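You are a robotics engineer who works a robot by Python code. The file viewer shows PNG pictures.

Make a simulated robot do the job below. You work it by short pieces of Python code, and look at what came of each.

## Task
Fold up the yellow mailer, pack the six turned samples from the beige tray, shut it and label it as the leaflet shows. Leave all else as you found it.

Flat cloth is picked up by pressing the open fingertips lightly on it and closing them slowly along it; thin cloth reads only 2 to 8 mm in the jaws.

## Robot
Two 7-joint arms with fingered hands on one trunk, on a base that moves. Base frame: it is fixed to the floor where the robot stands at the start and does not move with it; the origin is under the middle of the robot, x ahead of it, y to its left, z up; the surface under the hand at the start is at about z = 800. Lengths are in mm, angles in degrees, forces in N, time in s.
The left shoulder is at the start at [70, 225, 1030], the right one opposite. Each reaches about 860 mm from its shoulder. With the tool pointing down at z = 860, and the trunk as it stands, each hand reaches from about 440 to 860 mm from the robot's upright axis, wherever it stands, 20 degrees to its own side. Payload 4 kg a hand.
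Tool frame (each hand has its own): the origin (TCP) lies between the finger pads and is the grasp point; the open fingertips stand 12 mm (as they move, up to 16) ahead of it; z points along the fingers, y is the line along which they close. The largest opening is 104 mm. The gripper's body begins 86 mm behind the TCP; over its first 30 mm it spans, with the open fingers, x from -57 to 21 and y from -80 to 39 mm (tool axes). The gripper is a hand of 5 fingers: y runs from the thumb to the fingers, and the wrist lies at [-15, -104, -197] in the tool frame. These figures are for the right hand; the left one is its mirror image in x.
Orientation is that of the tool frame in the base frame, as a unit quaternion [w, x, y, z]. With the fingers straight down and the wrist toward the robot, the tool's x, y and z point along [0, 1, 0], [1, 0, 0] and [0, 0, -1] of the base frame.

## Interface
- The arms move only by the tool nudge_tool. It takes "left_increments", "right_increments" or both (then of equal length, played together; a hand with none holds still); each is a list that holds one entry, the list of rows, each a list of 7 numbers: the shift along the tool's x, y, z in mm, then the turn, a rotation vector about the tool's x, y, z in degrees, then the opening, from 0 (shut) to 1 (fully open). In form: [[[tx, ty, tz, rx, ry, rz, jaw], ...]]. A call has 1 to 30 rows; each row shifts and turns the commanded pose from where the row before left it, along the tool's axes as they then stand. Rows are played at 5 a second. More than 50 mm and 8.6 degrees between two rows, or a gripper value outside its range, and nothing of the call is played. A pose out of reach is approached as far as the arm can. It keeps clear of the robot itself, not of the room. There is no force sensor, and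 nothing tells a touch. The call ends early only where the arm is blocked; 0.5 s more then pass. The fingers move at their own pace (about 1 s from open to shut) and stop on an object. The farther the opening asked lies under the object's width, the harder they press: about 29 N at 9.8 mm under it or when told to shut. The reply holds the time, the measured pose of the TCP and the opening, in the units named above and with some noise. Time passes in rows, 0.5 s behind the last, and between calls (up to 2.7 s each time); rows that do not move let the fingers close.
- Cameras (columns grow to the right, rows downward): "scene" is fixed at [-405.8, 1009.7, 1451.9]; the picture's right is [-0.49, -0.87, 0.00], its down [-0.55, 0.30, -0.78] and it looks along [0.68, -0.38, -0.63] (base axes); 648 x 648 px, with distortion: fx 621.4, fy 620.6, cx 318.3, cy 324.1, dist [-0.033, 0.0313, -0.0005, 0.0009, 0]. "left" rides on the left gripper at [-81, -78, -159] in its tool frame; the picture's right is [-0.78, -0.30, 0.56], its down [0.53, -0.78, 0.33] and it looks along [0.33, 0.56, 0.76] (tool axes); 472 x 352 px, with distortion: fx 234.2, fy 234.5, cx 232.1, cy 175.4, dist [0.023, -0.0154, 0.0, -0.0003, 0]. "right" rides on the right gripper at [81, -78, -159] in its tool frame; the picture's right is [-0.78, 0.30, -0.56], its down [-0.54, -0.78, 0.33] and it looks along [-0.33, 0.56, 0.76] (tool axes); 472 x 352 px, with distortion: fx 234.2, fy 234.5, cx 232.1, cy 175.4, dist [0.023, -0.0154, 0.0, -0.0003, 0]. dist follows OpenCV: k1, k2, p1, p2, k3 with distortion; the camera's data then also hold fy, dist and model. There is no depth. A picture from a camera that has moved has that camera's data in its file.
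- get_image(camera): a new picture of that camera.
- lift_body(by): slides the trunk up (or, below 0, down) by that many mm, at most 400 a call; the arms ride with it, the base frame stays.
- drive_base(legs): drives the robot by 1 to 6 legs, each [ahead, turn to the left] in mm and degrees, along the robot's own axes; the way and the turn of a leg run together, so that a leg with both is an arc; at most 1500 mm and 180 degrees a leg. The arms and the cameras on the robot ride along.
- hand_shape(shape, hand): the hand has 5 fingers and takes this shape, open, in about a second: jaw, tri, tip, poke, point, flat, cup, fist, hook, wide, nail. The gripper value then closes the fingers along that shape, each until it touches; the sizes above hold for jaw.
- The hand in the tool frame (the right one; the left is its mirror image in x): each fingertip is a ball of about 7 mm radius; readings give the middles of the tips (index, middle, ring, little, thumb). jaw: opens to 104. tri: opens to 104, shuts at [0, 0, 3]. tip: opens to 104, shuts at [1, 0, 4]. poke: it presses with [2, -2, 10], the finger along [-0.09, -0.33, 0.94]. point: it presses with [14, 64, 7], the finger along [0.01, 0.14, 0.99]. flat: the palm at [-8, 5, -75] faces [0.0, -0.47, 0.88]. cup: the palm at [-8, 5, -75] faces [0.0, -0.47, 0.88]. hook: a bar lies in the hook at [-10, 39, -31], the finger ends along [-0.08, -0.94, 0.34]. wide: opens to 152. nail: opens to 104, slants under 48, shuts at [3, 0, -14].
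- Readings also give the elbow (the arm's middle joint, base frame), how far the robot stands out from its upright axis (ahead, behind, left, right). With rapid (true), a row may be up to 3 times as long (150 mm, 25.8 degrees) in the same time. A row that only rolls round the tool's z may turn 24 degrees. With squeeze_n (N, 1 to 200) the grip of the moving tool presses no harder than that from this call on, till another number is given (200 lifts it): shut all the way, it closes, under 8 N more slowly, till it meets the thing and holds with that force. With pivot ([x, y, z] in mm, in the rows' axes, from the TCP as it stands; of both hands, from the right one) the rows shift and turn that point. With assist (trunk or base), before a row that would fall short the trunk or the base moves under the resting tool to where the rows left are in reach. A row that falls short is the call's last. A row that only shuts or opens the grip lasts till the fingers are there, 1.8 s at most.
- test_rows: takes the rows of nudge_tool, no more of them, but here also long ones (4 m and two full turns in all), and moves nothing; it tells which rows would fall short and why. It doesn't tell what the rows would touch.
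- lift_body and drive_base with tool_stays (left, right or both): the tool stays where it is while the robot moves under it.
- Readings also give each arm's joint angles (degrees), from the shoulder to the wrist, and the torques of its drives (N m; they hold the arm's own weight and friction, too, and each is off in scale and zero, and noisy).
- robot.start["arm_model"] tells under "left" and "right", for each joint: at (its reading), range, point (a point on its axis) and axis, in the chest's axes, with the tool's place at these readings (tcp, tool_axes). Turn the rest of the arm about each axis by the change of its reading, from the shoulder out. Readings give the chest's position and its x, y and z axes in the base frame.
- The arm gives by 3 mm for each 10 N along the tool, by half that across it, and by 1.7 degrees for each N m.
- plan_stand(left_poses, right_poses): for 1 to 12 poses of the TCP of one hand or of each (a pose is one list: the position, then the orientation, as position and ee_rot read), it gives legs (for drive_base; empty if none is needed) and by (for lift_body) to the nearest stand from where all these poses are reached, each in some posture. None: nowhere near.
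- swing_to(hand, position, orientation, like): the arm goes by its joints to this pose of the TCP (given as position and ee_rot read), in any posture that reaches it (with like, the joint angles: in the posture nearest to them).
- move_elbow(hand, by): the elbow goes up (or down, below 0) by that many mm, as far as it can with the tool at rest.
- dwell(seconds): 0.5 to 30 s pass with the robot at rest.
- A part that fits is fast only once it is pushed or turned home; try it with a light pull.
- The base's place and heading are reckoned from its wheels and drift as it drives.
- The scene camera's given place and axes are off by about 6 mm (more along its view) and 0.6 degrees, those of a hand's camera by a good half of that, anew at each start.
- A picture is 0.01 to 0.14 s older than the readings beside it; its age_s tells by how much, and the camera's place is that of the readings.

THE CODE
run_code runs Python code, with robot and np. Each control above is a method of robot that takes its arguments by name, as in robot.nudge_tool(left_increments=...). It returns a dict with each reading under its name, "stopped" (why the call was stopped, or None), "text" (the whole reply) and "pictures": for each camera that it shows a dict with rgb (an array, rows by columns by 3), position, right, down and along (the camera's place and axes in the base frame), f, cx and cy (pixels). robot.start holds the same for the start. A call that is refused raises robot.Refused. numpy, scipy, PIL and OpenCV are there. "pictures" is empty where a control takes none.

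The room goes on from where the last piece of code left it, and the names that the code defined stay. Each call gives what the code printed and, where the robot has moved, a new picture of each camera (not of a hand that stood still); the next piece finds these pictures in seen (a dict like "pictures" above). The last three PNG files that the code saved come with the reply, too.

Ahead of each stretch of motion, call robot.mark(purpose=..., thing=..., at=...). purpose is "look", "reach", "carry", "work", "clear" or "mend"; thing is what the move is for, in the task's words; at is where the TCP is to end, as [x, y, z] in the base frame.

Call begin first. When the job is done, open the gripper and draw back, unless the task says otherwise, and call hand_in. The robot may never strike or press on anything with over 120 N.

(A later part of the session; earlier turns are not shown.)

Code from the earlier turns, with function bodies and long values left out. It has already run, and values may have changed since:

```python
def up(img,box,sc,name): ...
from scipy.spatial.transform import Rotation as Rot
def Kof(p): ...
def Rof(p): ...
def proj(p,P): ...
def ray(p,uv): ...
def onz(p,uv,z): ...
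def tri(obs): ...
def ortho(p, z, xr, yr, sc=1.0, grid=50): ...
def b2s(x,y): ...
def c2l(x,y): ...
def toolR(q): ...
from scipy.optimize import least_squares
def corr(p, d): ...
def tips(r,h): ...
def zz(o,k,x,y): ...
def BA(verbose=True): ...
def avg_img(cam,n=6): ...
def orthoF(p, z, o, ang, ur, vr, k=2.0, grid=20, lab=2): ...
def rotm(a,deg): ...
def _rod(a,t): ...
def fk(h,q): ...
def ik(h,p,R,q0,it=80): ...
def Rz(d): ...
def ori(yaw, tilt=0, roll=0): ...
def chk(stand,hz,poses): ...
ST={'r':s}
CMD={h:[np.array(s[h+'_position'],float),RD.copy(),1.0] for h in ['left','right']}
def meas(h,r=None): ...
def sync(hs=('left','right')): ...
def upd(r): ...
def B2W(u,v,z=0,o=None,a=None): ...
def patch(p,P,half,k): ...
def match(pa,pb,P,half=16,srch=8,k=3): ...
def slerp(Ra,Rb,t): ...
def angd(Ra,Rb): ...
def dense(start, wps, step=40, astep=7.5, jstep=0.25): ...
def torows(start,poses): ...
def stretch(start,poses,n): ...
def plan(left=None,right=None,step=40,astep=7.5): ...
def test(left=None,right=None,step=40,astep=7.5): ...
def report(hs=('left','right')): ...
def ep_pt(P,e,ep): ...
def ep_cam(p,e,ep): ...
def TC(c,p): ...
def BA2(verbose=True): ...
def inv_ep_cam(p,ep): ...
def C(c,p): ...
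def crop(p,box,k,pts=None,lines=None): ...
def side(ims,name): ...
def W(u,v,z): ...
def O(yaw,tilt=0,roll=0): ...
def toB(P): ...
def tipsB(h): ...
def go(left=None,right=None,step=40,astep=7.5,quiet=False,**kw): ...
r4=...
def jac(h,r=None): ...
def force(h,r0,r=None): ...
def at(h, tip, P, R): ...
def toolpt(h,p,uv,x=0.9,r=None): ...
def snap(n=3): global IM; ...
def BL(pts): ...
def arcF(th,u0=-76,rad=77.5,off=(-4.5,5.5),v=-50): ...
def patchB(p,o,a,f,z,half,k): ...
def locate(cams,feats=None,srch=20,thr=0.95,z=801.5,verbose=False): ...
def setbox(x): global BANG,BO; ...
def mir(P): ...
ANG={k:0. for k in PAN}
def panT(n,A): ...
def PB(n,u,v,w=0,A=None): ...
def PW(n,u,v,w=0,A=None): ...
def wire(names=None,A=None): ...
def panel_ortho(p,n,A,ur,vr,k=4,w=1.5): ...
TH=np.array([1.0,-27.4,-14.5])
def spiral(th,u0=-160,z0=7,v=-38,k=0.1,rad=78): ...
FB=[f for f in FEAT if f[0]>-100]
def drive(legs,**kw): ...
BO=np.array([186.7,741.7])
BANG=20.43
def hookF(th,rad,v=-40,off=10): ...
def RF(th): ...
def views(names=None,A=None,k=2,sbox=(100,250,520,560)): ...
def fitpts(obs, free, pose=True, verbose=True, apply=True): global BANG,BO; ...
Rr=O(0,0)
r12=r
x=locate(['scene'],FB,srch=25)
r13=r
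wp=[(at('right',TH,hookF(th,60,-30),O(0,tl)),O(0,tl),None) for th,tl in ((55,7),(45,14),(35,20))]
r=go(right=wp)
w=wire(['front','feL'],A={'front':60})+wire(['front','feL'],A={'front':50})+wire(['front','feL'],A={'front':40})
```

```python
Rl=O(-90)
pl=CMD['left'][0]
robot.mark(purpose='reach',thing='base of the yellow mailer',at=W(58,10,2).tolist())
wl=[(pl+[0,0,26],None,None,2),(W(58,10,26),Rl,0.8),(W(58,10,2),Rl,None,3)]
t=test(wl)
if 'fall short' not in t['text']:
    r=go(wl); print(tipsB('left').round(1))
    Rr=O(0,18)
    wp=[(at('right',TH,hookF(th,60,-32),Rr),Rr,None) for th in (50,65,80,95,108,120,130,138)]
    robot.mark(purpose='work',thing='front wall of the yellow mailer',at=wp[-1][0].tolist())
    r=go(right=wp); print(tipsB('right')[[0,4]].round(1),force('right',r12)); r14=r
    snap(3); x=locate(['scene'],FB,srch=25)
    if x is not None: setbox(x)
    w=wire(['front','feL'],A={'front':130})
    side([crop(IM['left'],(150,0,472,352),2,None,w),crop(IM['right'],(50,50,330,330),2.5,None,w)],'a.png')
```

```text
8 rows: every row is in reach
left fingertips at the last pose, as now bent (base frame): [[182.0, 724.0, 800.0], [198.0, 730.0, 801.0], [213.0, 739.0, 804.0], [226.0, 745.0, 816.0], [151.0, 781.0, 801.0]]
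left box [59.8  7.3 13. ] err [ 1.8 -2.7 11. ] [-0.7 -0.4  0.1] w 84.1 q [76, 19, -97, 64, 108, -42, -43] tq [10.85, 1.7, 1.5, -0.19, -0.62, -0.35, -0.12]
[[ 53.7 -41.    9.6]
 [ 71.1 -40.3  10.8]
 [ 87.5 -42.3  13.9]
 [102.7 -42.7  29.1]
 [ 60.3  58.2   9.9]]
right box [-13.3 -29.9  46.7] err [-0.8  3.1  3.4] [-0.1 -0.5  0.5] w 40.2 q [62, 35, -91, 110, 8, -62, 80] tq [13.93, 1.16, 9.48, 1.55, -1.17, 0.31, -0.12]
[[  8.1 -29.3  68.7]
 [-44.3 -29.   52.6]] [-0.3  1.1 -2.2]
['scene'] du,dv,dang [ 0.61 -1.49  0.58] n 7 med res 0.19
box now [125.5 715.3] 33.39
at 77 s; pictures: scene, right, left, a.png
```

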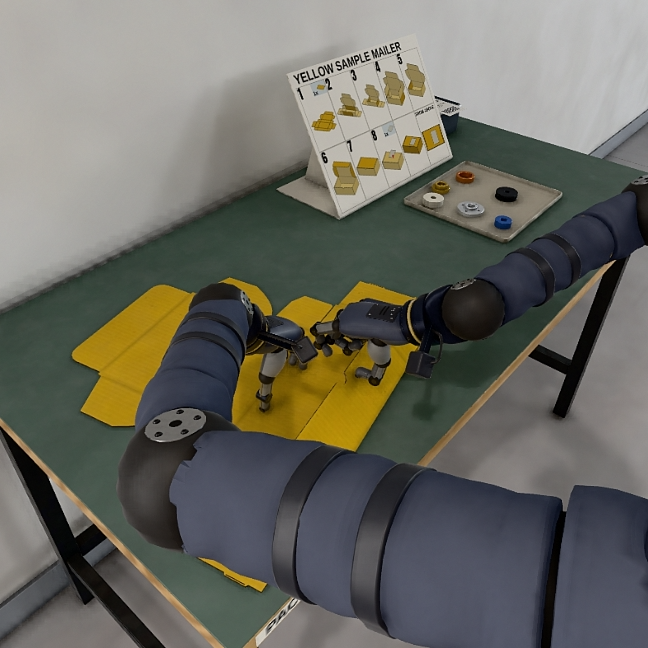

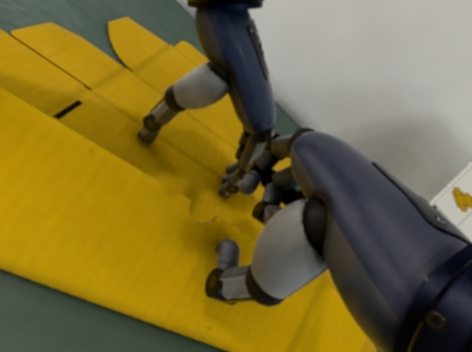

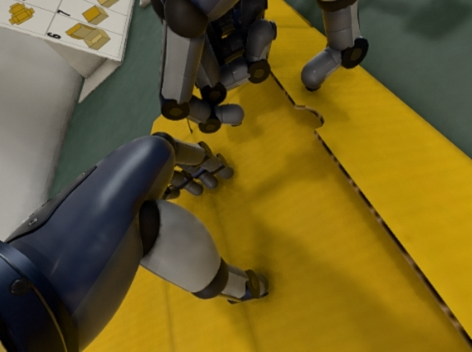

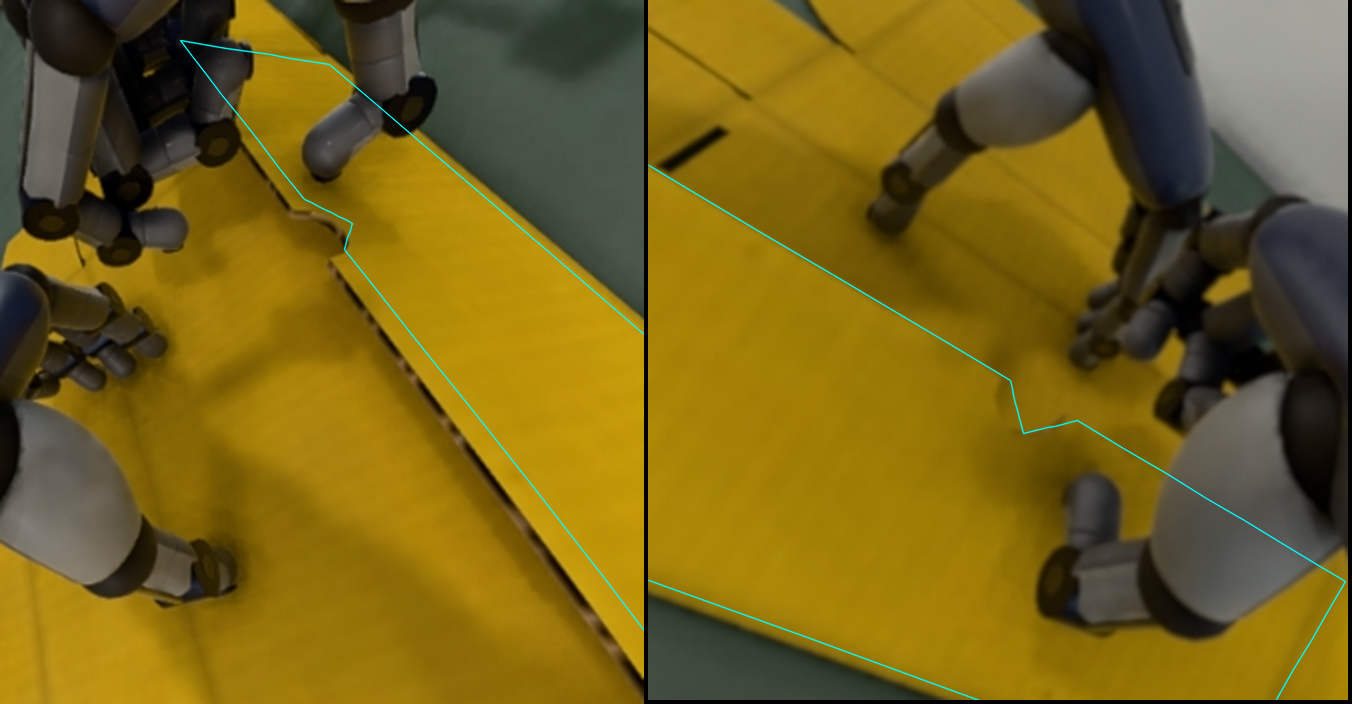

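```python
ANG['front']=130
fitpts([('left','front',-159,11,0,zz((150,0),2,331,266)),('left','front',-159,-11,0,zz((150,0),2,291,214))],['front'],pose=False)
wp=[(at('right',TH,hookF(th,rad,-32),O(0,tl)),O(0,tl),None) for th,rad,tl in ((125,60,16),(110,62,13),(95,64,10),(80,66,8),(66,68,8))]
robot.mark(purpose='clear',thing='front wall of the yellow mailer',at=wp[-1][0].tolist())
r=go(right=wp); print(tipsB('right').round(1))
snap(3)
w=wire(['front','feL'],A={'front':90})+wire(['front','feL'],A={'front':80})+wire(['front','feL'],A={'front':70})
side([crop(IM['left'],(150,0,472,352),2,None,w),crop(IM['right'],(50,50,330,330),2.5,None,w)],'a.png')
```

```text
shift [ 0. -0.] turn 0.0 {'front': 134.3} res [1.1, 0.1, 2.5, 1.2]
right box [-88.1 -30.3  50.1] err [0.6 2.7 1.6] [ 0.  -0.6  0.2] w 40.4 q [63, 40, -92, 122, 18, -70, 78] tq [12.39, 2.12, 8.1, 3.21, -0.39, 0.18, -0.25]
[[ -63.2  -29.8   68.1]
 [ -98.9  -38.7   96.7]
 [-103.1  -55.5  103.4]
 [-106.   -67.   108.8]
 [-117.6  -29.2   61.2]]
at 79 s; pictures: scene, right, a.png
```

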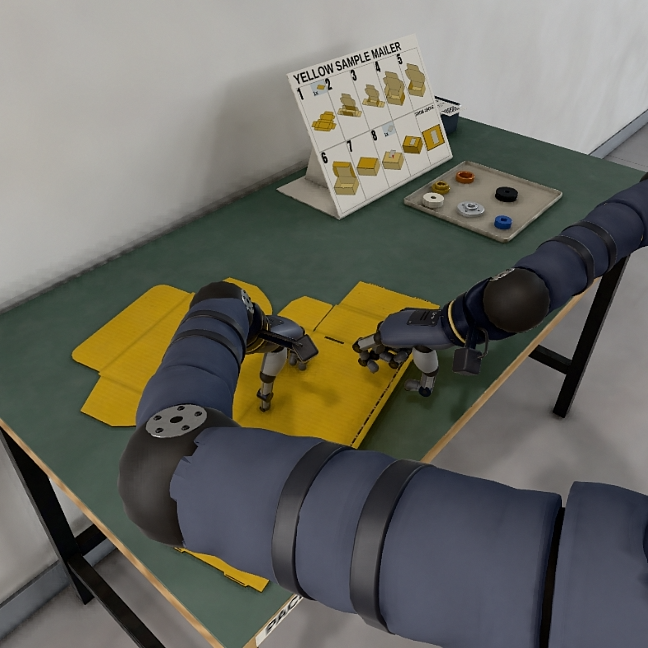

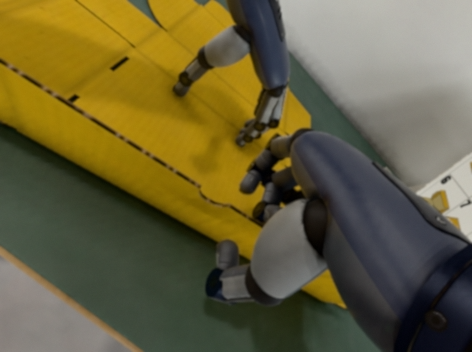

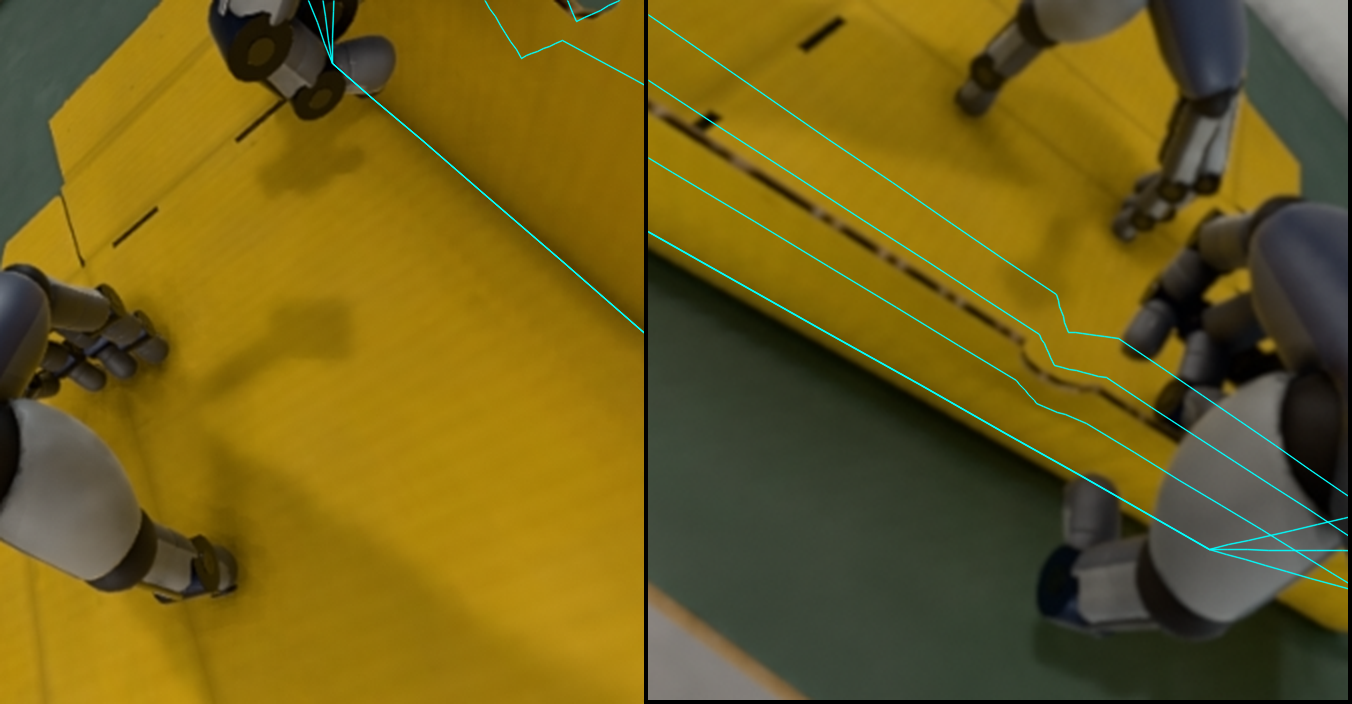

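```python
wp=[(at('right',TH,hookF(th,rad,-32),O(0,tl)),O(0,tl),None) for th,rad,tl in ((82,64,10),(98,61,14),(114,60,18),(128,60,18),(140,60,18),(147.5,60,18))]
robot.mark(purpose='work',thing='front wall of the yellow mailer',at=wp[-1][0].tolist())
r=go(right=wp); print(tipsB('right')[4].round(1))
snap(2); i1=crop(IM['left'],(150,0,472,352),2,None,wire(['front'],A={'front':144}))
wp=[(at('right',TH,hookF(th,rad,-32),O(0,tl)),O(0,tl),None) for th,rad,tl in ((135,60,16),(120,62,13),(105,64,10),(92,67,8),(80,72,8))]+[(at('right',TH,W(-106,-32,100),O(0,5)),O(0,5),None)]
robot.mark(purpose='clear',thing='front wall of the yellow mailer',at=wp[-1][0].tolist())
r=go(right=wp)
snap(3); x=locate(['scene'],FB,srch=25)
if x is not None: setbox(x)
w=wire(['front','feL'],A={'front':90})+wire(['front','feL'],A={'front':85})
side([i1,crop(IM['right'],(50,50,330,330),2.5,None,w)],'a.png')
```

```text
right box [ -8.  -30.2  43.9] err [-2.8  2.8  7.6] [ 0.3 -0.2  0.6] w 40.3 q [63, 35, -92, 108, 8, -60, 80] tq [12.65, 1.16, 8.23, -0.97, -1.06, 0.08, -0.18]
[-39.1 -29.7  48.9]
right box [-79.5 -30.7  88.9] err [-2.   2.3  1. ] [ 0.1 -0.8  0.2] w 40.0 q [71, 39, -91, 122, 30, -73, 75] tq [12.52, 1.29, 8.63, 1.97, -0.49, 0.2, -0.21]
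['scene'] du,dv,dang [2.54 0.06 0.36] n 8 med res 0.25
box now [127.6 716.8] 33.76
at 82 s; pictures: scene, right, left, a.png
```

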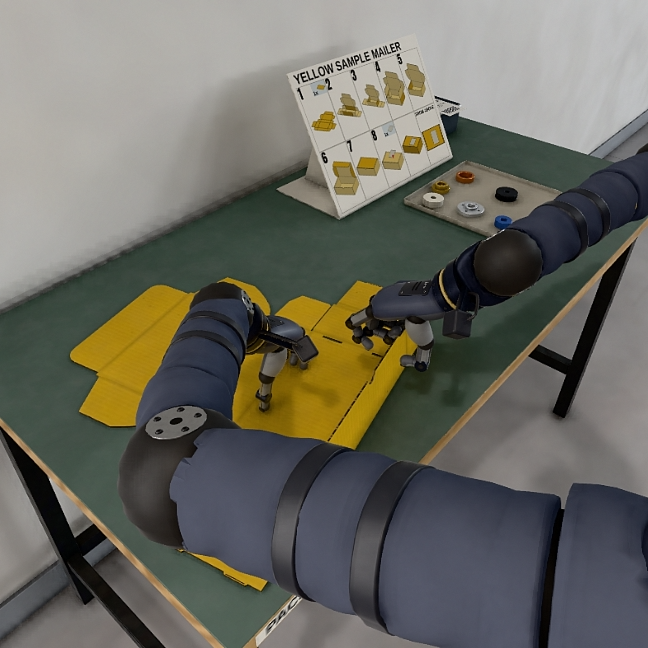

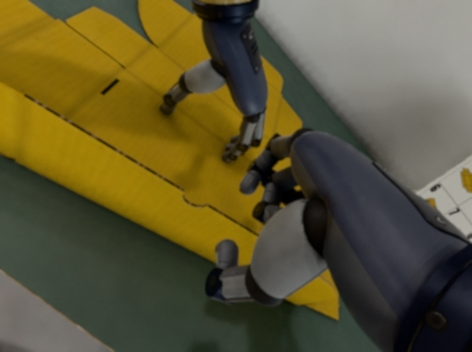

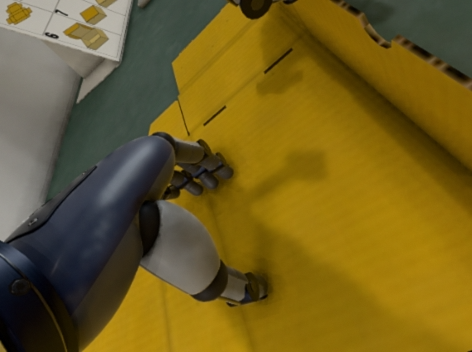

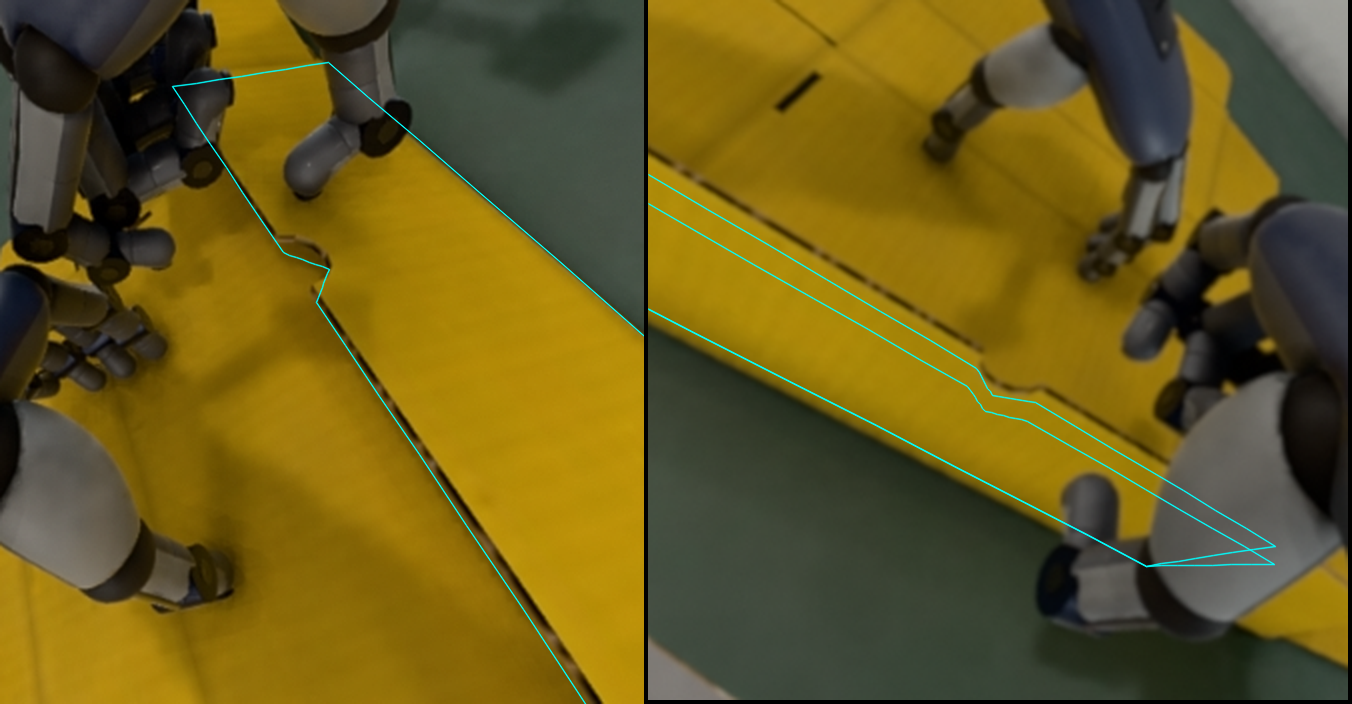

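```python
snap(5); ANG['front']=93
w=wire(['front','feL','feR','base'])
side([crop(IM['left'],(300,0,472,130),4,None,w),crop(IM['scene'],(310,320,440,460),5,None,w)],'a.png')
side([crop(IM['right'],(0,60,350,340),3,None,w)],'b.png')
for c in ['scene','left','right']: locate([c],FB,srch=15)
```

```text
['scene'] du,dv,dang [-0.    0.05  0.  ] n 8 med res 0.06
['left'] du,dv,dang [-0.77 -4.16  0.36] n 4 med res 0.36
['right'] du,dv,dang [-2.37 -3.48  0.57] n 6 med res 0.64
at 82 s; pictures: a.png, b.png
```

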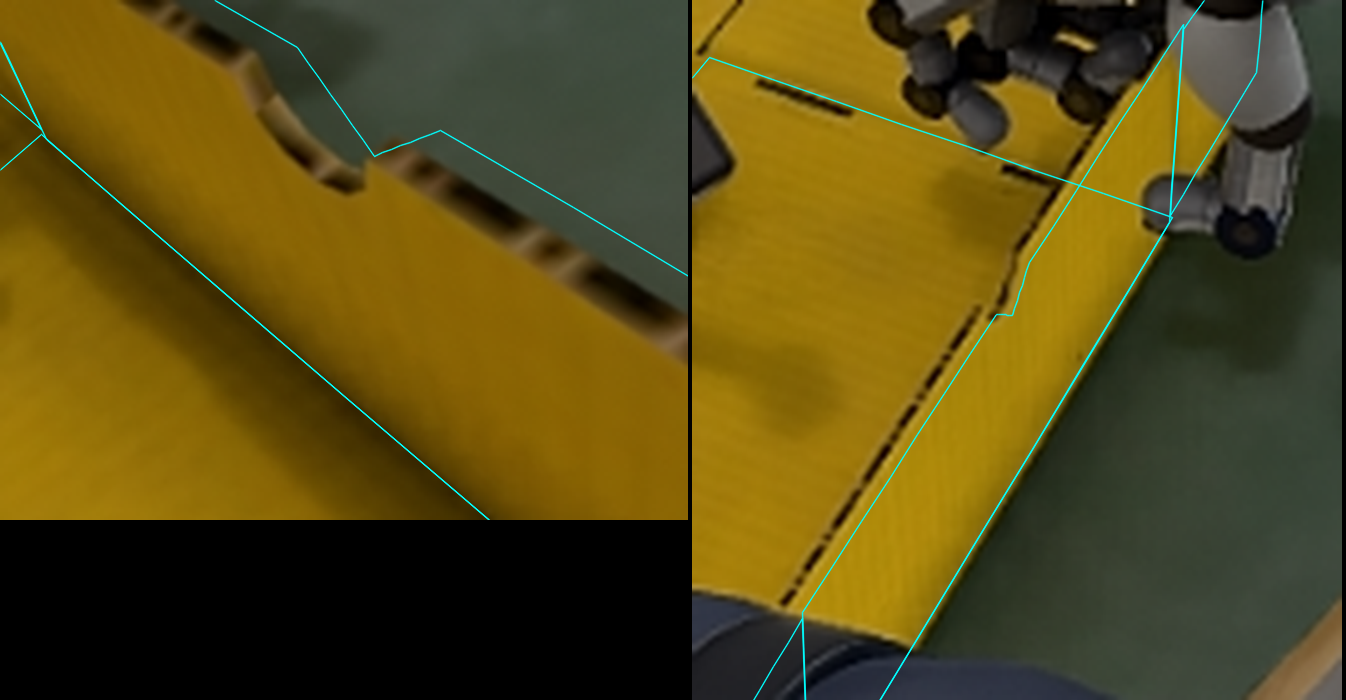

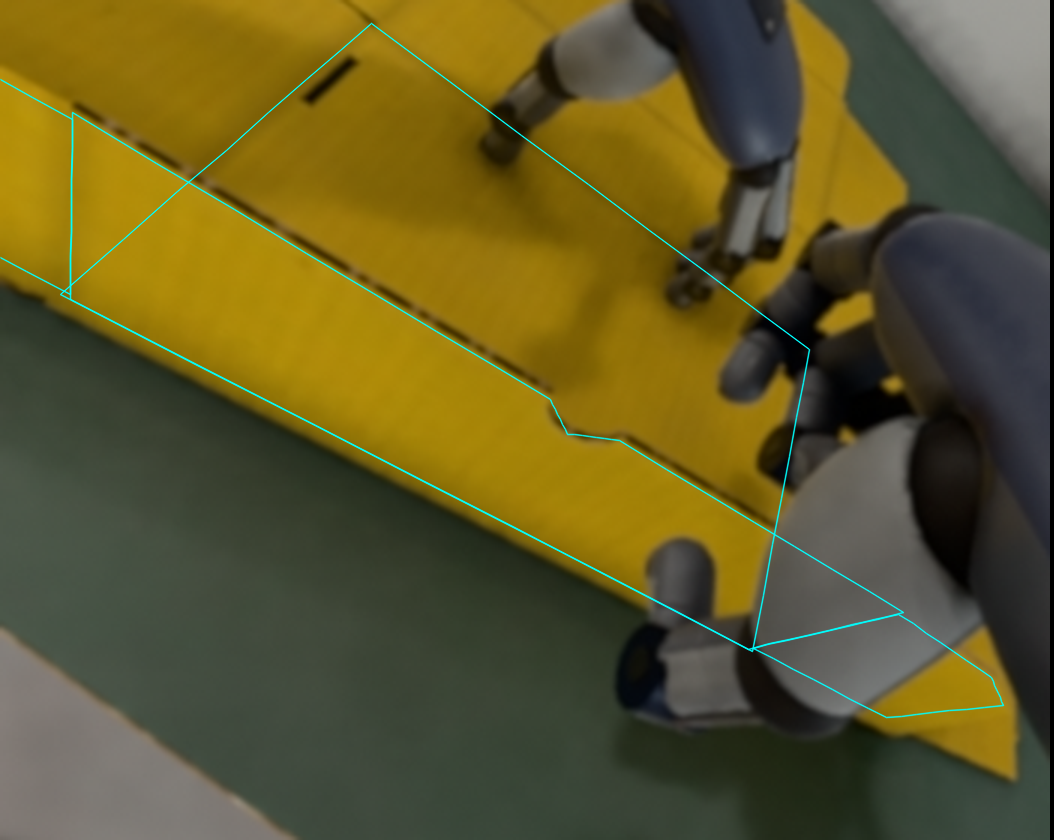

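```python
ANG['front']=97
FMr=np.array([-11.3,103.7,-17.0]); FTr=np.array([46.7,52.1,-45.0])
print(ori(-90,0,20).round(2))
def a0(tip,P,R): return tuple((np.array(P,float)-R@tip).round().tolist())
poses=[('left',(-76,20,45),ori(0,-7)),('left',(-60,20,195),ori(0,-25)),('left',(-30,-25,5),ori(-90,0,20))]
for P,R,tp in [((190,-230,14),ori(90,20),FMr),((190,-90,14),ori(90,20),FMr),((150,-110,90),ori(105,28),FTr),((92,-95,68),ori(110,20),FTr),((42,-95,58),ori(110,10),FTr)]:
    poses.append(('right',a0(tp,P,R),R))
for st,hz in [(-408,1185),(-408,1105),(-380,1150)]:
    print(st,hz); chk((st,0,0),hz,poses)
```

```text
[[ 0.94  0.    0.34]
 [ 0.   -1.    0.  ]
 [ 0.34  0.   -0.94]]
-408 1185
('l', (-76, 20, 45), np.float64(0.0), [46, 22, -83, 133, 20, -112, 91], [299.0, 330.0, -214.0])
('l', (-60, 20, 195), np.float64(0.0), [102, 24, -94, 125, 87, -87, 101], [373.0, 342.0, 61.0])
('l', (-30, -25, 5), np.float64(0.0), [39, 31, -74, 121, 35, -59, -14], [258.0, 381.0, -223.0])
('r', (179.0, -322.0, -37.0), np.float64(13.1), [62, 25, -41, 3, 102, -96, -123], [347.0, -351.0, -129.0])
('r', (179.0, -182.0, -37.0), np.float64(0.0), [47, 26, -41, 43, 104, -80, -97], [301.0, -359.0, -195.0])
('r', (202.0, -122.0, 26.0), np.float64(10.0), [68, 7, -43, 3, 105, -99, -117], [380.0, -254.0, -110.0])
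('r', (147.0, -111.0, 8.0), np.float64(0.0), [54, 22, -53, 48, 109, -88, -98], [329.0, -337.0, -172.0])
('r', (101.0, -120.0, 5.0), np.float64(0.0), [51, 33, -59, 73, 104, -79, -85], [298.0, -391.0, -172.0])
-408 1105
('l', (-76, 20, 45), np.float64(0.0), [91, 18, -102, 138, 56, -97, 121], [390.0, 309.0, 1.0])
('l', (-60, 20, 195), np.float64(0.0), [114, 25, -91, 122, 102, -88, 97], [351.0, 345.0, 125.0])
('l', (-30, -25, 5), np.float64(0.0), [49, 31, -72, 129, 44, -68, -8], [296.0, 379.0, -186.0])
('r', (179.0, -322.0, -37.0), np.float64(0.0), [57, 37, -41, 34, 109, -95, -103], [305.0, -412.0, -137.0])
('r', (179.0, -182.0, -37.0), np.float64(0.0), [49, 33, -42, 58, 107, -80, -84], [295.0, -393.0, -174.0])
('r', (202.0, -122.0, 26.0), np.float64(0.0), [65, 18, -45, 33, 111, -97, -96], [364.0, -314.0, -124.0])
('r', (147.0, -111.0, 8.0), np.float64(0.0), [58, 27, -53, 59, 113, -89, -87], [332.0, -363.0, -147.0])
('r', (101.0, -120.0, 5.0), np.float64(0.0), [57, 36, -58, 80, 108, -83, -76], [307.0, -407.0, -142.0])
-380 1150
('l', (-76, 20, 45), np.float64(0.0), [77, 17, -104, 139, 43, -105, 121], [382.0, 302.0, -78.0])
('l', (-60, 20, 195), np.float64(0.0), [109, 24, -93, 129, 95, -86, 105], [363.0, 339.0, 101.0])
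('l', (-30, -25, 5), np.float64(0.0), [41, 32, -75, 130, 34, -66, -8], [265.0, 382.0, -216.0])
('r', (179.0, -322.0, -37.0), np.float64(0.0), [48, 39, -39, 40, 110, -92, -104], [279.0, -422.0, -164.0])
('r', (179.0, -182.0, -37.0), np.float64(0.0), [42, 34, -41, 62, 107, -77, -87], [270.0, -400.0, -197.0])
('r', (202.0, -122.0, 26.0), np.float64(0.0), [57, 22, -45, 42, 112, -93, -96], [338.0, -334.0, -160.0])
('r', (147.0, -111.0, 8.0), np.float64(0.0), [52, 30, -53, 65, 112, -85, -89], [310.0, -376.0, -171.0])
('r', (101.0, -120.0, 5.0), np.float64(0.0), [51, 38, -58, 84, 105, -78, -77], [284.0, -417.0, -163.0])
at 82 s; pictures: none, as the robot has not moved
```

```python
def RW(x,y,z):
    a=np.array(ST['r']['robot x, y, heading']); c=ST['r']['chest position']; return Rz(a[2])@np.array([x,y,0.])+[c[0],c[1],z]
def OR(yaw,tilt=0,roll=0): return ori(yaw+ST['r']['robot x, y, heading'][2],tilt,roll)
back=Rz(17.6)@[-70,0,0]
pl=CMD['left'][0]
wl=[(pl+[0,0,45],None,None,2),(W(20,40,150),O(-65),0.6,4),(W(-72,20,180)+back,O(0,-7),0.45,9)]
wr=[(CMD['right'][0]+[0,0,30],None,None),(RW(440,-250,960),OR(45,10),None),(RW(490,-350,950),OR(85,18),0.8,6)]
t=test(wl,wr)
if 'fall short' not in t['text']:
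    robot.mark(purpose='reach',thing='front wall of the yellow mailer',at=W(-72,20,115).tolist())
    go(wl,wr)
    r=drive([[70,0]]); r=upd(robot.lift_body(by=-65)); r=upd(robot.hand_shape(shape='flat',hand='right')); CMD['right'][2]=1.0
    sync(); report(); print(r['right_fingertips'],r['chest position'])
    snap(4)
    for c in ['scene','left','right']: locate([c],FB,srch=15)
    w=wire(['front','base'])
    side([crop(IM['left'],(100,0,472,352),2,None,w),crop(IM['right'],(0,0,372,352),2,None,w)],'a.png')
```

```text
15 rows: every row is in reach
left fingertips at the last pose, as now bent (base frame): [[33.0, 694.0, 972.0], [24.0, 708.0, 973.0], [16.0, 723.0, 976.0], [10.0, 737.0, 991.0], [-51.0, 646.0, 986.0]]
right fingertips at the last pose, as now bent (base frame): [[156.0, 396.0, 972.0], [174.0, 360.0, 994.0], [191.0, 358.0, 1000.0], [204.0, 357.0, 1005.0], [167.0, 345.0, 956.0]]
left box [-136.5   39.2  184.1] err [ 2.7 -0.3  4.1] [ 0.  -0.2 -0.1] w 46.7 q [108, 12, -104, 119, 75, -89, 124] tq [13.56, 1.98, 7.38, -1.54, -0.51, -0.49, 0.02]
right box [-160.  -302.8  149.4] err [ 2.1  1.  -0.6] [0.3 0.  0.2] w 81.4 q [75, 72, -85, 80, 144, -74, -91] tq [11.21, 4.1, 9.32, 0.62, 1.09, -0.13, -0.19]
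[-342.6  578.9   17.5] [-342.9, 582.5, 1183.8]
left box [-71.6  21.  183.9] err [4.5 0.5 3.9] [ 0.  -0.2  0. ] w 46.7 q [108, 12, -104, 119, 75, -89, 124] tq [14.11, 1.69, 7.46, -1.32, -0.52, -0.58, 0.08]
right box [ -94.  -322.9  149.5] err [ 5.6 -0.1 -0.5] [ 0.1 -0.4  0.2] w 81.4 q [75, 72, -85, 80, 144, -74, -91] tq [11.1, 3.9, 9.3, 0.7, 1.05, -0.03, -0.18]
left box [-70.7  20.3 117.7] err [0. 0. 0.] [0. 0. 0.] w 46.7 q [108, 12, -104, 119, 75, -89, 124] tq [13.85, 1.29, 7.33, -1.55, -0.49, -0.52, 0.05]
right box [ -93.7 -323.1   85. ] err [0. 0. 0.] [0. 0. 0.] w 95.9 q [75, 72, -84, 80, 143, -74, -91] tq [11.3, 3.55, 9.3, 0.26, 1.25, -0.15, -0.23]
[[12.1, 94.3, -21.3], [-10.4, 103.6, -16.8], [-33.1, 91.9, -18.0], [-54.8, 67.7, -29.6], [47.1, 52.9, -45.7]] [-341.8, 583.6, 1120.0]
['scene'] du,dv,dang [-0.1  -0.23 -0.02] n 9 med res 0.18
['left'] du,dv,dang [ 1.6  -1.16  0.26] n 7 med res 0.42
['right'] du,dv,dang [ 0.53  2.   -0.  ] n 2 med res 0.49
at 90 s; pictures: scene, right, left, a.png
```

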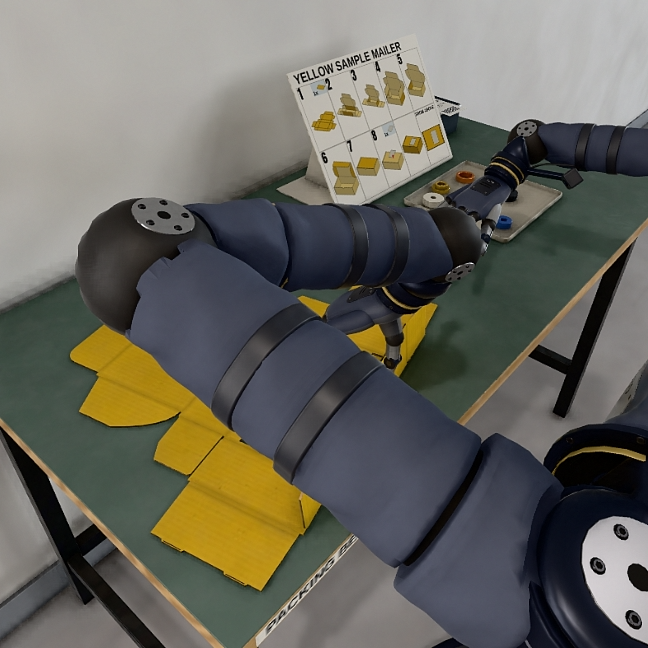

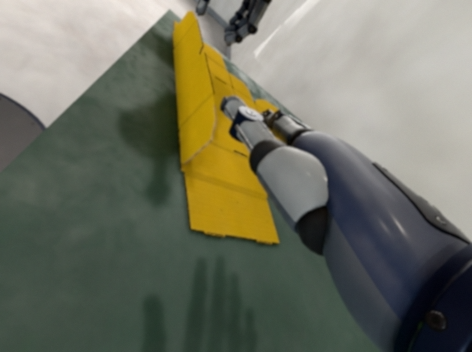

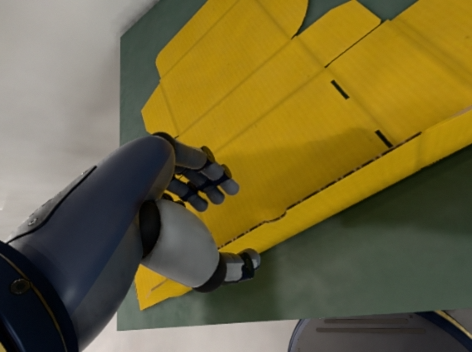

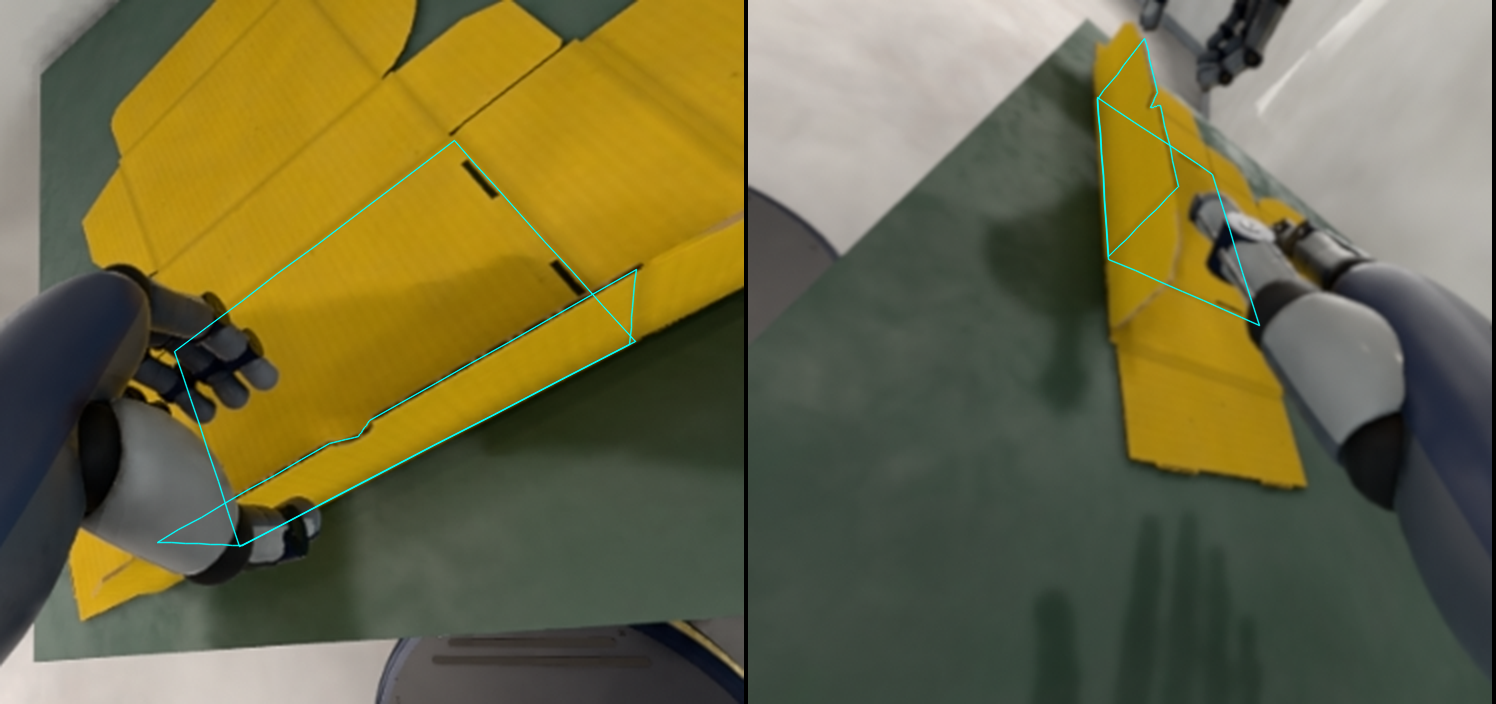

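```python
ANG['front']=98
Rl=O(0,-8)
robot.mark(purpose='reach',thing='front wall of the yellow mailer',at=W(-74,18,45).tolist())
r=go([(W(-72,18,85),Rl,0.35),(W(-74,18,45),Rl,0.3,2)])
r=go([(None,None,0.0)],squeeze_n=16); print(r['left_fingertips'])
old=(BO.copy(),BANG)
BO=RW(412,0,0)[:2]; BANG=20.4
wl=[(CMD['left'][0]+[0,0,12],None,None),(W(-72,18,100),O(0,-14),None,6),(W(-62,18,185),O(0,-24),None,5)]
t=test(wl)
if 'fall short' not in t['text'] and 0.3<r['left_gripper_width']<8:
    robot.mark(purpose='carry',thing='yellow mailer, front raised to free the back wall',at=wl[-1][0].tolist())
    r=go(wl,astep=4)
    snap(3)
else: BO,BANG=old
```

```text
left box [-73.2  17.1  44.8] err [ 0.8 -0.9 -0.2] [ 0.1  0.1 -0.1] w 28.9 q [100, 9, -111, 117, 66, -85, 128] tq [14.64, 1.39, 7.72, -0.04, -0.4, -0.64, 0.05]
left box [-73.2  17.1  45.1] err [ 0.8 -0.9  0.1] [ 0.  -0.  -0.1] w 2.4 q [100, 9, -111, 117, 66, -85, 128] tq [13.92, 0.78, 7.26, -0.69, -0.42, -0.59, 0.08]
[[-5.9, 2.6, 3.5], [11.0, 4.1, 3.1], [28.3, 3.8, 0.9], [43.2, 2.9, -11.5], [0.3, -9.9, 2.6]]
12 rows: every row is in reach
left fingertips at the last pose, as now bent (base frame): [[-10.0, 698.0, 981.0], [-14.0, 714.0, 981.0], [-20.0, 730.0, 983.0], [-21.0, 746.0, 995.0], [-22.0, 699.0, 988.0]]
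left box [-62.1  18.5 185.4] err [-0.1  0.5  0.4] [-0.3  0.4  0.3] w 0.1 q [112, 24, -93, 123, 97, -86, 102] tq [13.07, 1.3, 7.64, -2.17, -0.14, -0.22, -0.01]
at 96 s; pictures: scene, left
```

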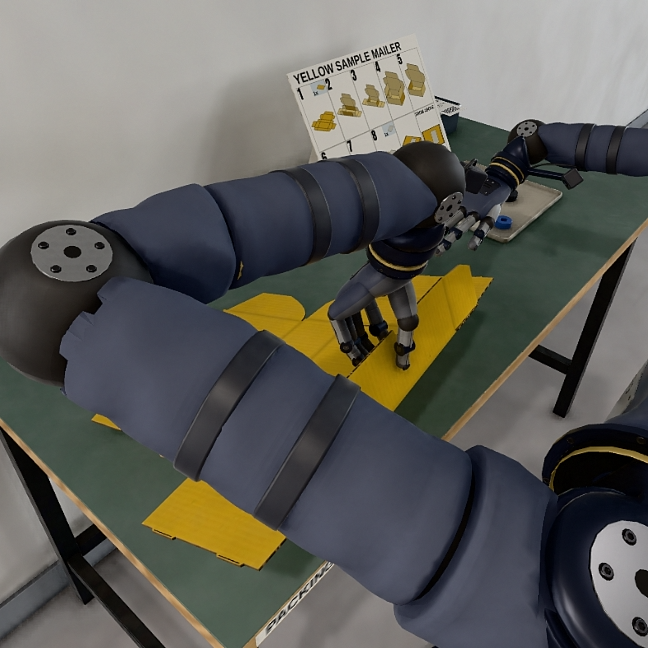

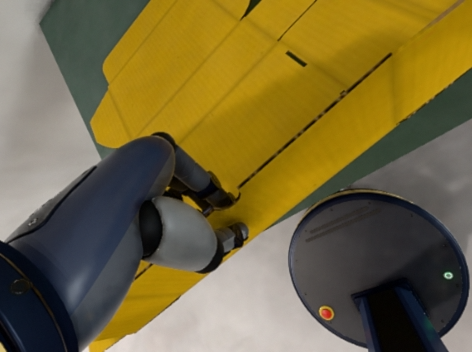

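```python
snap(4)
side([crop(IM['right'],(100,0,472,300),2.5),crop(IM['left'],(150,0,472,250),2.5)],'a.png')
side([crop(IM['scene'],(200,240,510,420),4)],'b.png')
print(ST['r']['left_fingertips'])
```

```text
[[-2.1, 3.7, 4.5], [10.6, 2.9, 3.3], [26.8, 1.7, -0.1], [42.2, 1.6, -12.0], [-0.4, -9.4, 1.9]]
at 96 s; pictures: a.png, b.png
```

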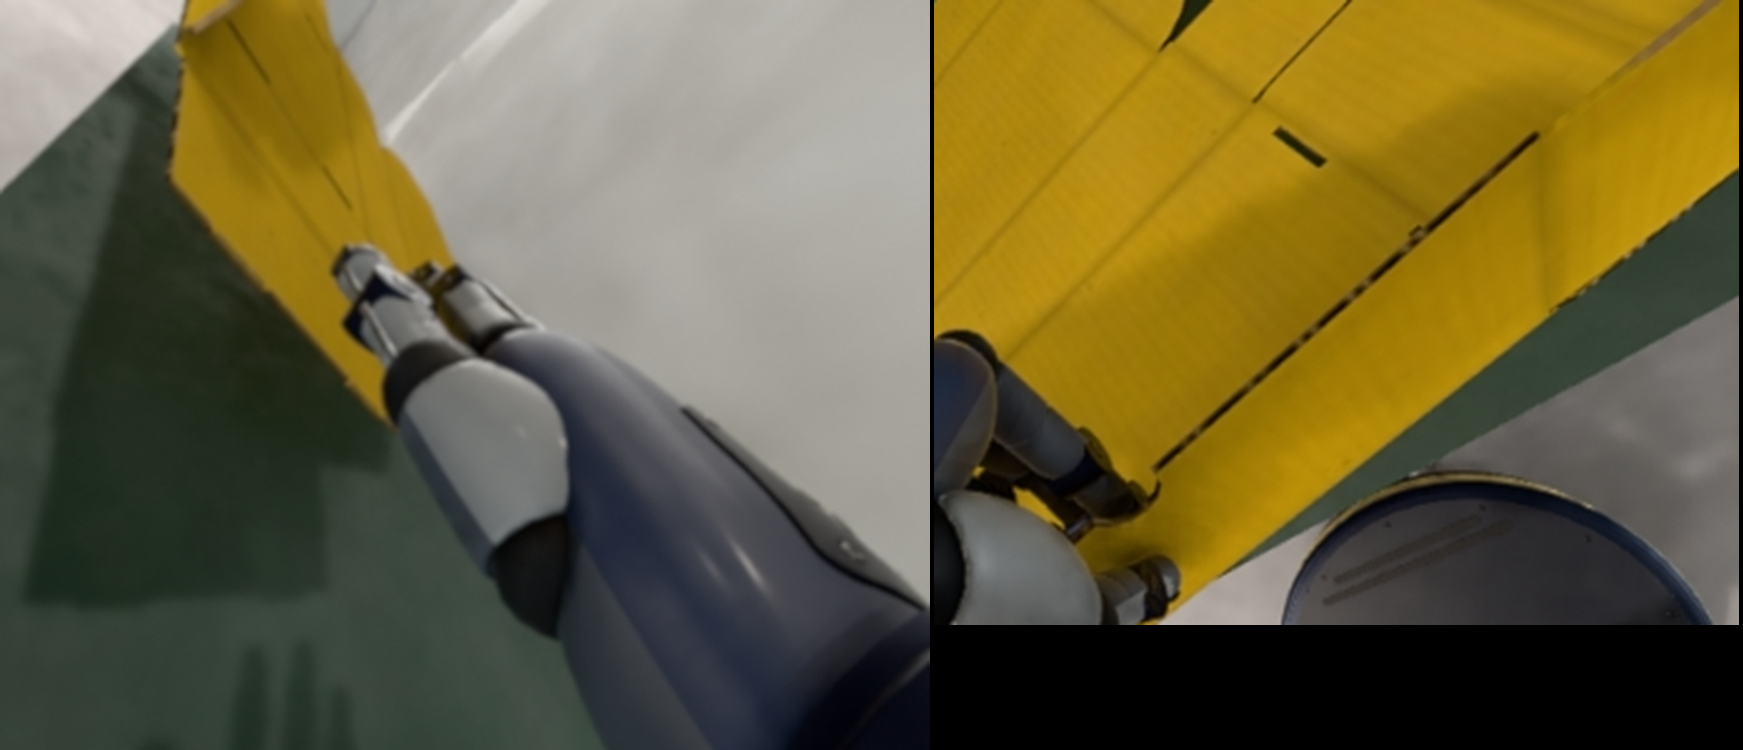

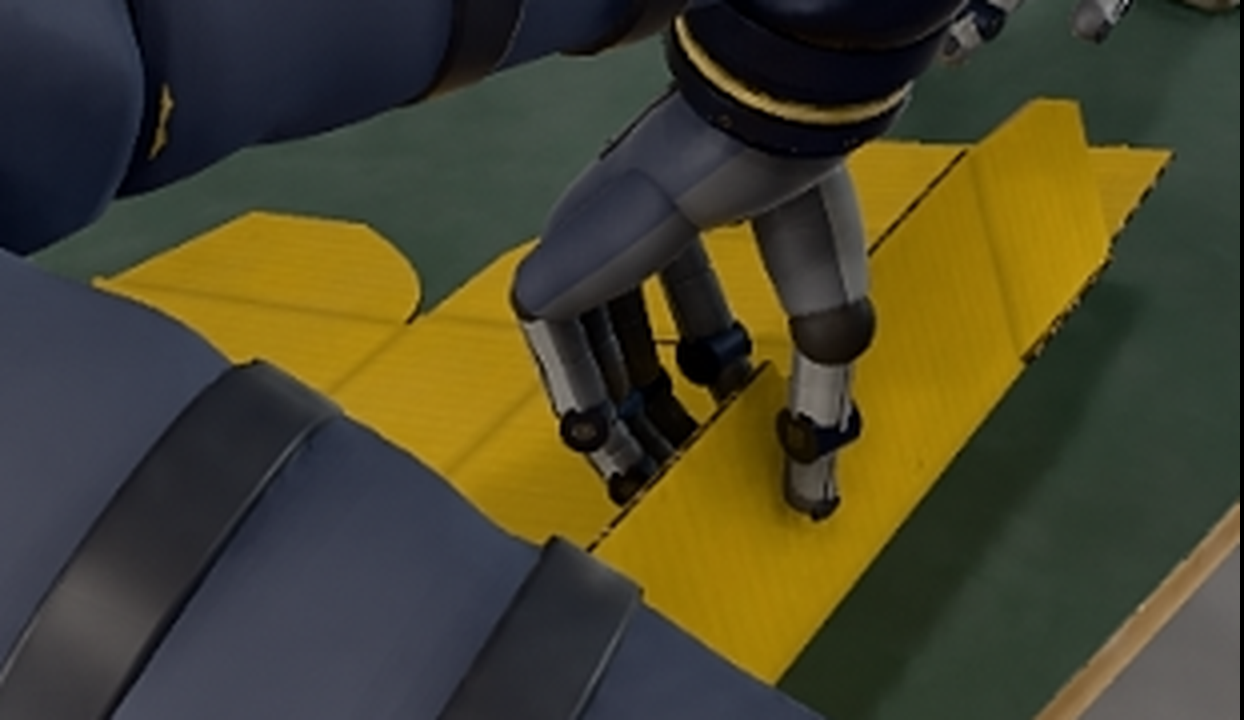

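```python
def fit6(obs,free,x0=None):
    def P3(x,n,u,v,w=0):
        A={**ANG,**dict(zip(free,x[6:]))}
        return Rot.from_rotvec(np.radians(x[3:6])).as_matrix()@PB(n,u,v,w,A)+x[:3]
    def res(x):
        r=[]
        for c,n,u,v,w,uv in obs: r+=list(proj(IM[c],W(*P3(x,n,u,v,w)))[0]-uv)
        return np.r_[r,(x[6:]-[ANG[k] for k in free])*0.03]
    o=least_squares(res,np.r_[x0 if x0 is not None else np.zeros(6),[ANG[k] for k in free]]+1e-3,loss='soft_l1'); x=o.x
    print(x[:6].round(1),dict(zip(free,x[6:].round(1).tolist())),o.fun[:2*len(obs)].round(1).tolist())
    return lambda n,u,v,w=0: P3(x,n,u,v,w)
Lz=lambda x,y: zz((150,0),2.5,x-934,y); Sz=lambda x,y: zz((200,240),4,x,y)
obs=[('left','back',160,-118,1.5,Lz(1163,49)),('left','base',83,-125,1.5,Lz(1255,101)),('left','base',44,-121,1.5,Lz(1299,147)),('left','front',-159,-125,0,Lz(1537,134)),('left','front',-159,-11,0,Lz(1156,468)),
('scene','back',160,-118,1.5,Sz(409,323)),('scene','duR',289,-186,1.5,Sz(253,212)),('scene','duR',229,-186,1.5,Sz(363,224)),('scene','lid',320,-117,1.5,Sz(95,279)),('scene','front',-159,-125,0,Sz(966,152)),('scene','front',-159,11,0,Sz(768,363)),('scene','front',-81,-125,-1.5,Sz(1025,362)),('scene','inR',-76,-289,1.5,Sz(1172,151)),('scene','inL',76,289,1.5,np.array([142,523])),('scene','inL',-76,289,1.5,np.array([260,569]))]
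F3=fit6(obs,['front','back','lid','outR','outL'],[0,0,110,0,20,0])
for a in [('beR',85,-202),('beR',142,-202),('back',160,-118),('duR',176,-150),('duR',229,-186),('duR',289,-186),('tuck',392,0),('inR',76,-289),('outR',82,-206),('base',-81,0),('base',81,0)]: print(a,F3(*a).round(0))
print(tipsB('right').round())
```

```text
[ -0.5  12.3 117.3   2.4  19.2   8.9] {'front': 94.1, 'back': 1.1, 'lid': 1.5, 'outR': -0.7, 'outL': -1.2} [0.1, 0.9, -0.1, 0.2, -0.4, -0.6, -0.1, 1.5, 0.3, 0.1, 0.1, -1.2, 0.2, -0.2, 0.7, -0.2, 0.6, -0.0, -0.8, -1.0, -0.3, -1.3, -2.0, 0.6, -0.8, 0.1, 2.2, -0.2, 0.2, -0.3]
('beR', 85, -202) [ 108. -174.   77.]
('beR', 142, -202) [ 162. -165.   60.]
('back', 160, -118) [166. -79.  60.]
('duR', 176, -150) [ 186. -108.   53.]
('duR', 229, -186) [ 242. -135.   36.]
('duR', 289, -186) [ 298. -126.   19.]
('tuck', 392, 0) [369.  74.   2.]
('inR', 76, -289) [ 112. -261.   72.]
('outR', 82, -206) [ 106. -178.   77.]
('base', -81, 0) [-76.  -0. 144.]
('base', 81, 0) [75. 25. 92.]
[[  57. -270.  139.]
 [  81. -263.  138.]
 [ 102. -274.  138.]
 [ 120. -301.  142.]
 [  23. -310.  147.]]
at 96 s; pictures: none, as the robot has not moved
```

```python
FMr=np.array(ST['r']['right_fingertips'][1]); FTr=np.array(ST['r']['right_fingertips'][4])
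Rr=O(90,20)
wl=[(W(-68,18,195),O(-12,-24),None,6)]
wr=[(at('right',FMr,W(175,-262,115),Rr),Rr,None),(at('right',FMr,W(185,-232,17),Rr),Rr,None,3)]
t=test(wl,wr)
if 'fall short' not in t['text']:
    robot.mark(purpose='reach',thing='underside of the back wall of the yellow mailer',at=wr[-1][0].tolist())
    r=go(wl,wr); print(tipsB('right').round())
    snap(4)
    side([crop(IM['right'],(100,0,472,300),2.5),crop(IM['left'],(150,0,472,250),2.5)],'a.png')
    side([crop(IM['scene'],(200,200,510,420),4)],'b.png')
```

```text
6 rows: right hand would fall short: row 6 (row 6: the arm is stretched; short by 19.0 mm and 0.0 degrees; the last pose is in reach with the trunk moved by -50.0 mm; with assist the robot looks for a place from which the rows are in reach)
left fingertips at the last pose, as now bent (base frame): [[-16.0, 698.0, 990.0], [-19.0, 712.0, 991.0], [-22.0, 728.0, 995.0], [-19.0, 743.0, 1006.0], [-27.0, 699.0, 997.0]]
right fingertips at the last pose, as now bent (base frame): [[287.0, 537.0, 818.0], [304.0, 556.0, 817.0], [329.0, 554.0, 817.0], [357.0, 540.0, 821.0], [275.0, 485.0, 825.0]]
at 96 s; pictures: scene
```

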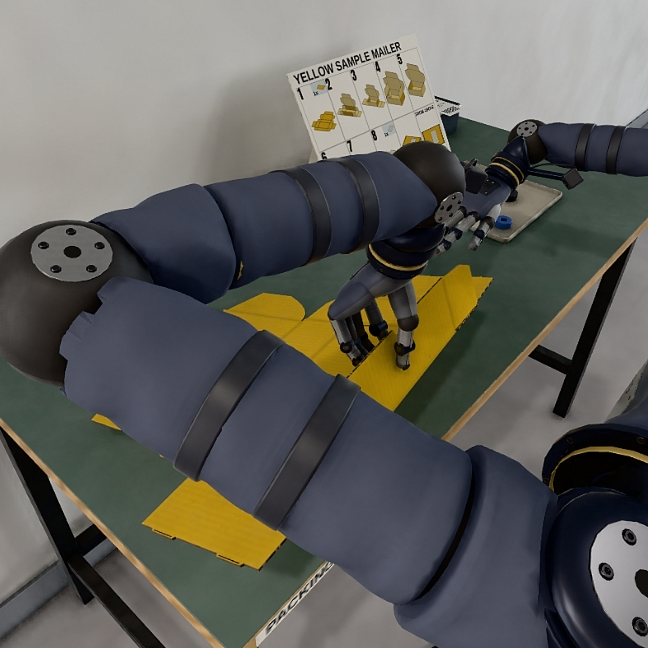

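```python
fc=W(-81,0,0); BANG=11.0; BO=(fc+Rz(BANG)@[81,0,0])[:2]
Rr=O(92,20)
wl=[(W(-64,18,195),O(-9,-24),None,7)]
wr=[(at('right',FMr,W(190,-250,115),Rr),Rr,None),(at('right',FMr,W(190,-228,17),Rr),Rr,None,3)]
t=test(wl,wr)
if 'fall short' not in t['text']:
    robot.mark(purpose='reach',thing='underside of the back wall of the yellow mailer',at=wr[-1][0].tolist())
    r=go(wl,wr); print(tipsB('right').round())
    snap(4)
    side([crop(IM['right'],(100,0,472,300),2.5),crop(IM['left'],(150,0,472,250),2.5)],'a.png')
    side([crop(IM['scene'],(200,200,510,420),4)],'b.png')
```

```text
7 rows: every row is in reach
left fingertips at the last pose, as now bent (base frame): [[-9.0, 697.0, 990.0], [-10.0, 711.0, 992.0], [-11.0, 727.0, 995.0], [-7.0, 743.0, 1006.0], [-20.0, 700.0, 997.0]]
right fingertips at the last pose, as now bent (base frame): [[264.0, 492.0, 818.0], [284.0, 508.0, 817.0], [308.0, 504.0, 817.0], [335.0, 486.0, 821.0], [246.0, 442.0, 825.0]]
left box [-64.7  18.5 194.9] err [-0.7  0.5 -0.1] [-0.   0.   0.2] w 0.5 q [110, 24, -91, 122, 97, -85, 83] tq [13.43, 0.81, 7.7, -2.57, -0.21, 0.08, 0.03]
right box [ 181.4 -320.   -39. ] err [-0.8  0.2 -0.6] [ 0.2  0.2 -0.3] w 95.9 q [61, 50, -76, 45, 141, -81, -107] tq [14.95, 6.43, 7.18, 1.1, 1.12, -0.43, -0.16]
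[[ 167. -239.   18.]
 [ 190. -228.   17.]
 [ 212. -236.   16.]
 [ 234. -260.   20.]
 [ 140. -285.   25.]]
at 99 s; pictures: scene, right, left, a.png, b.png
```

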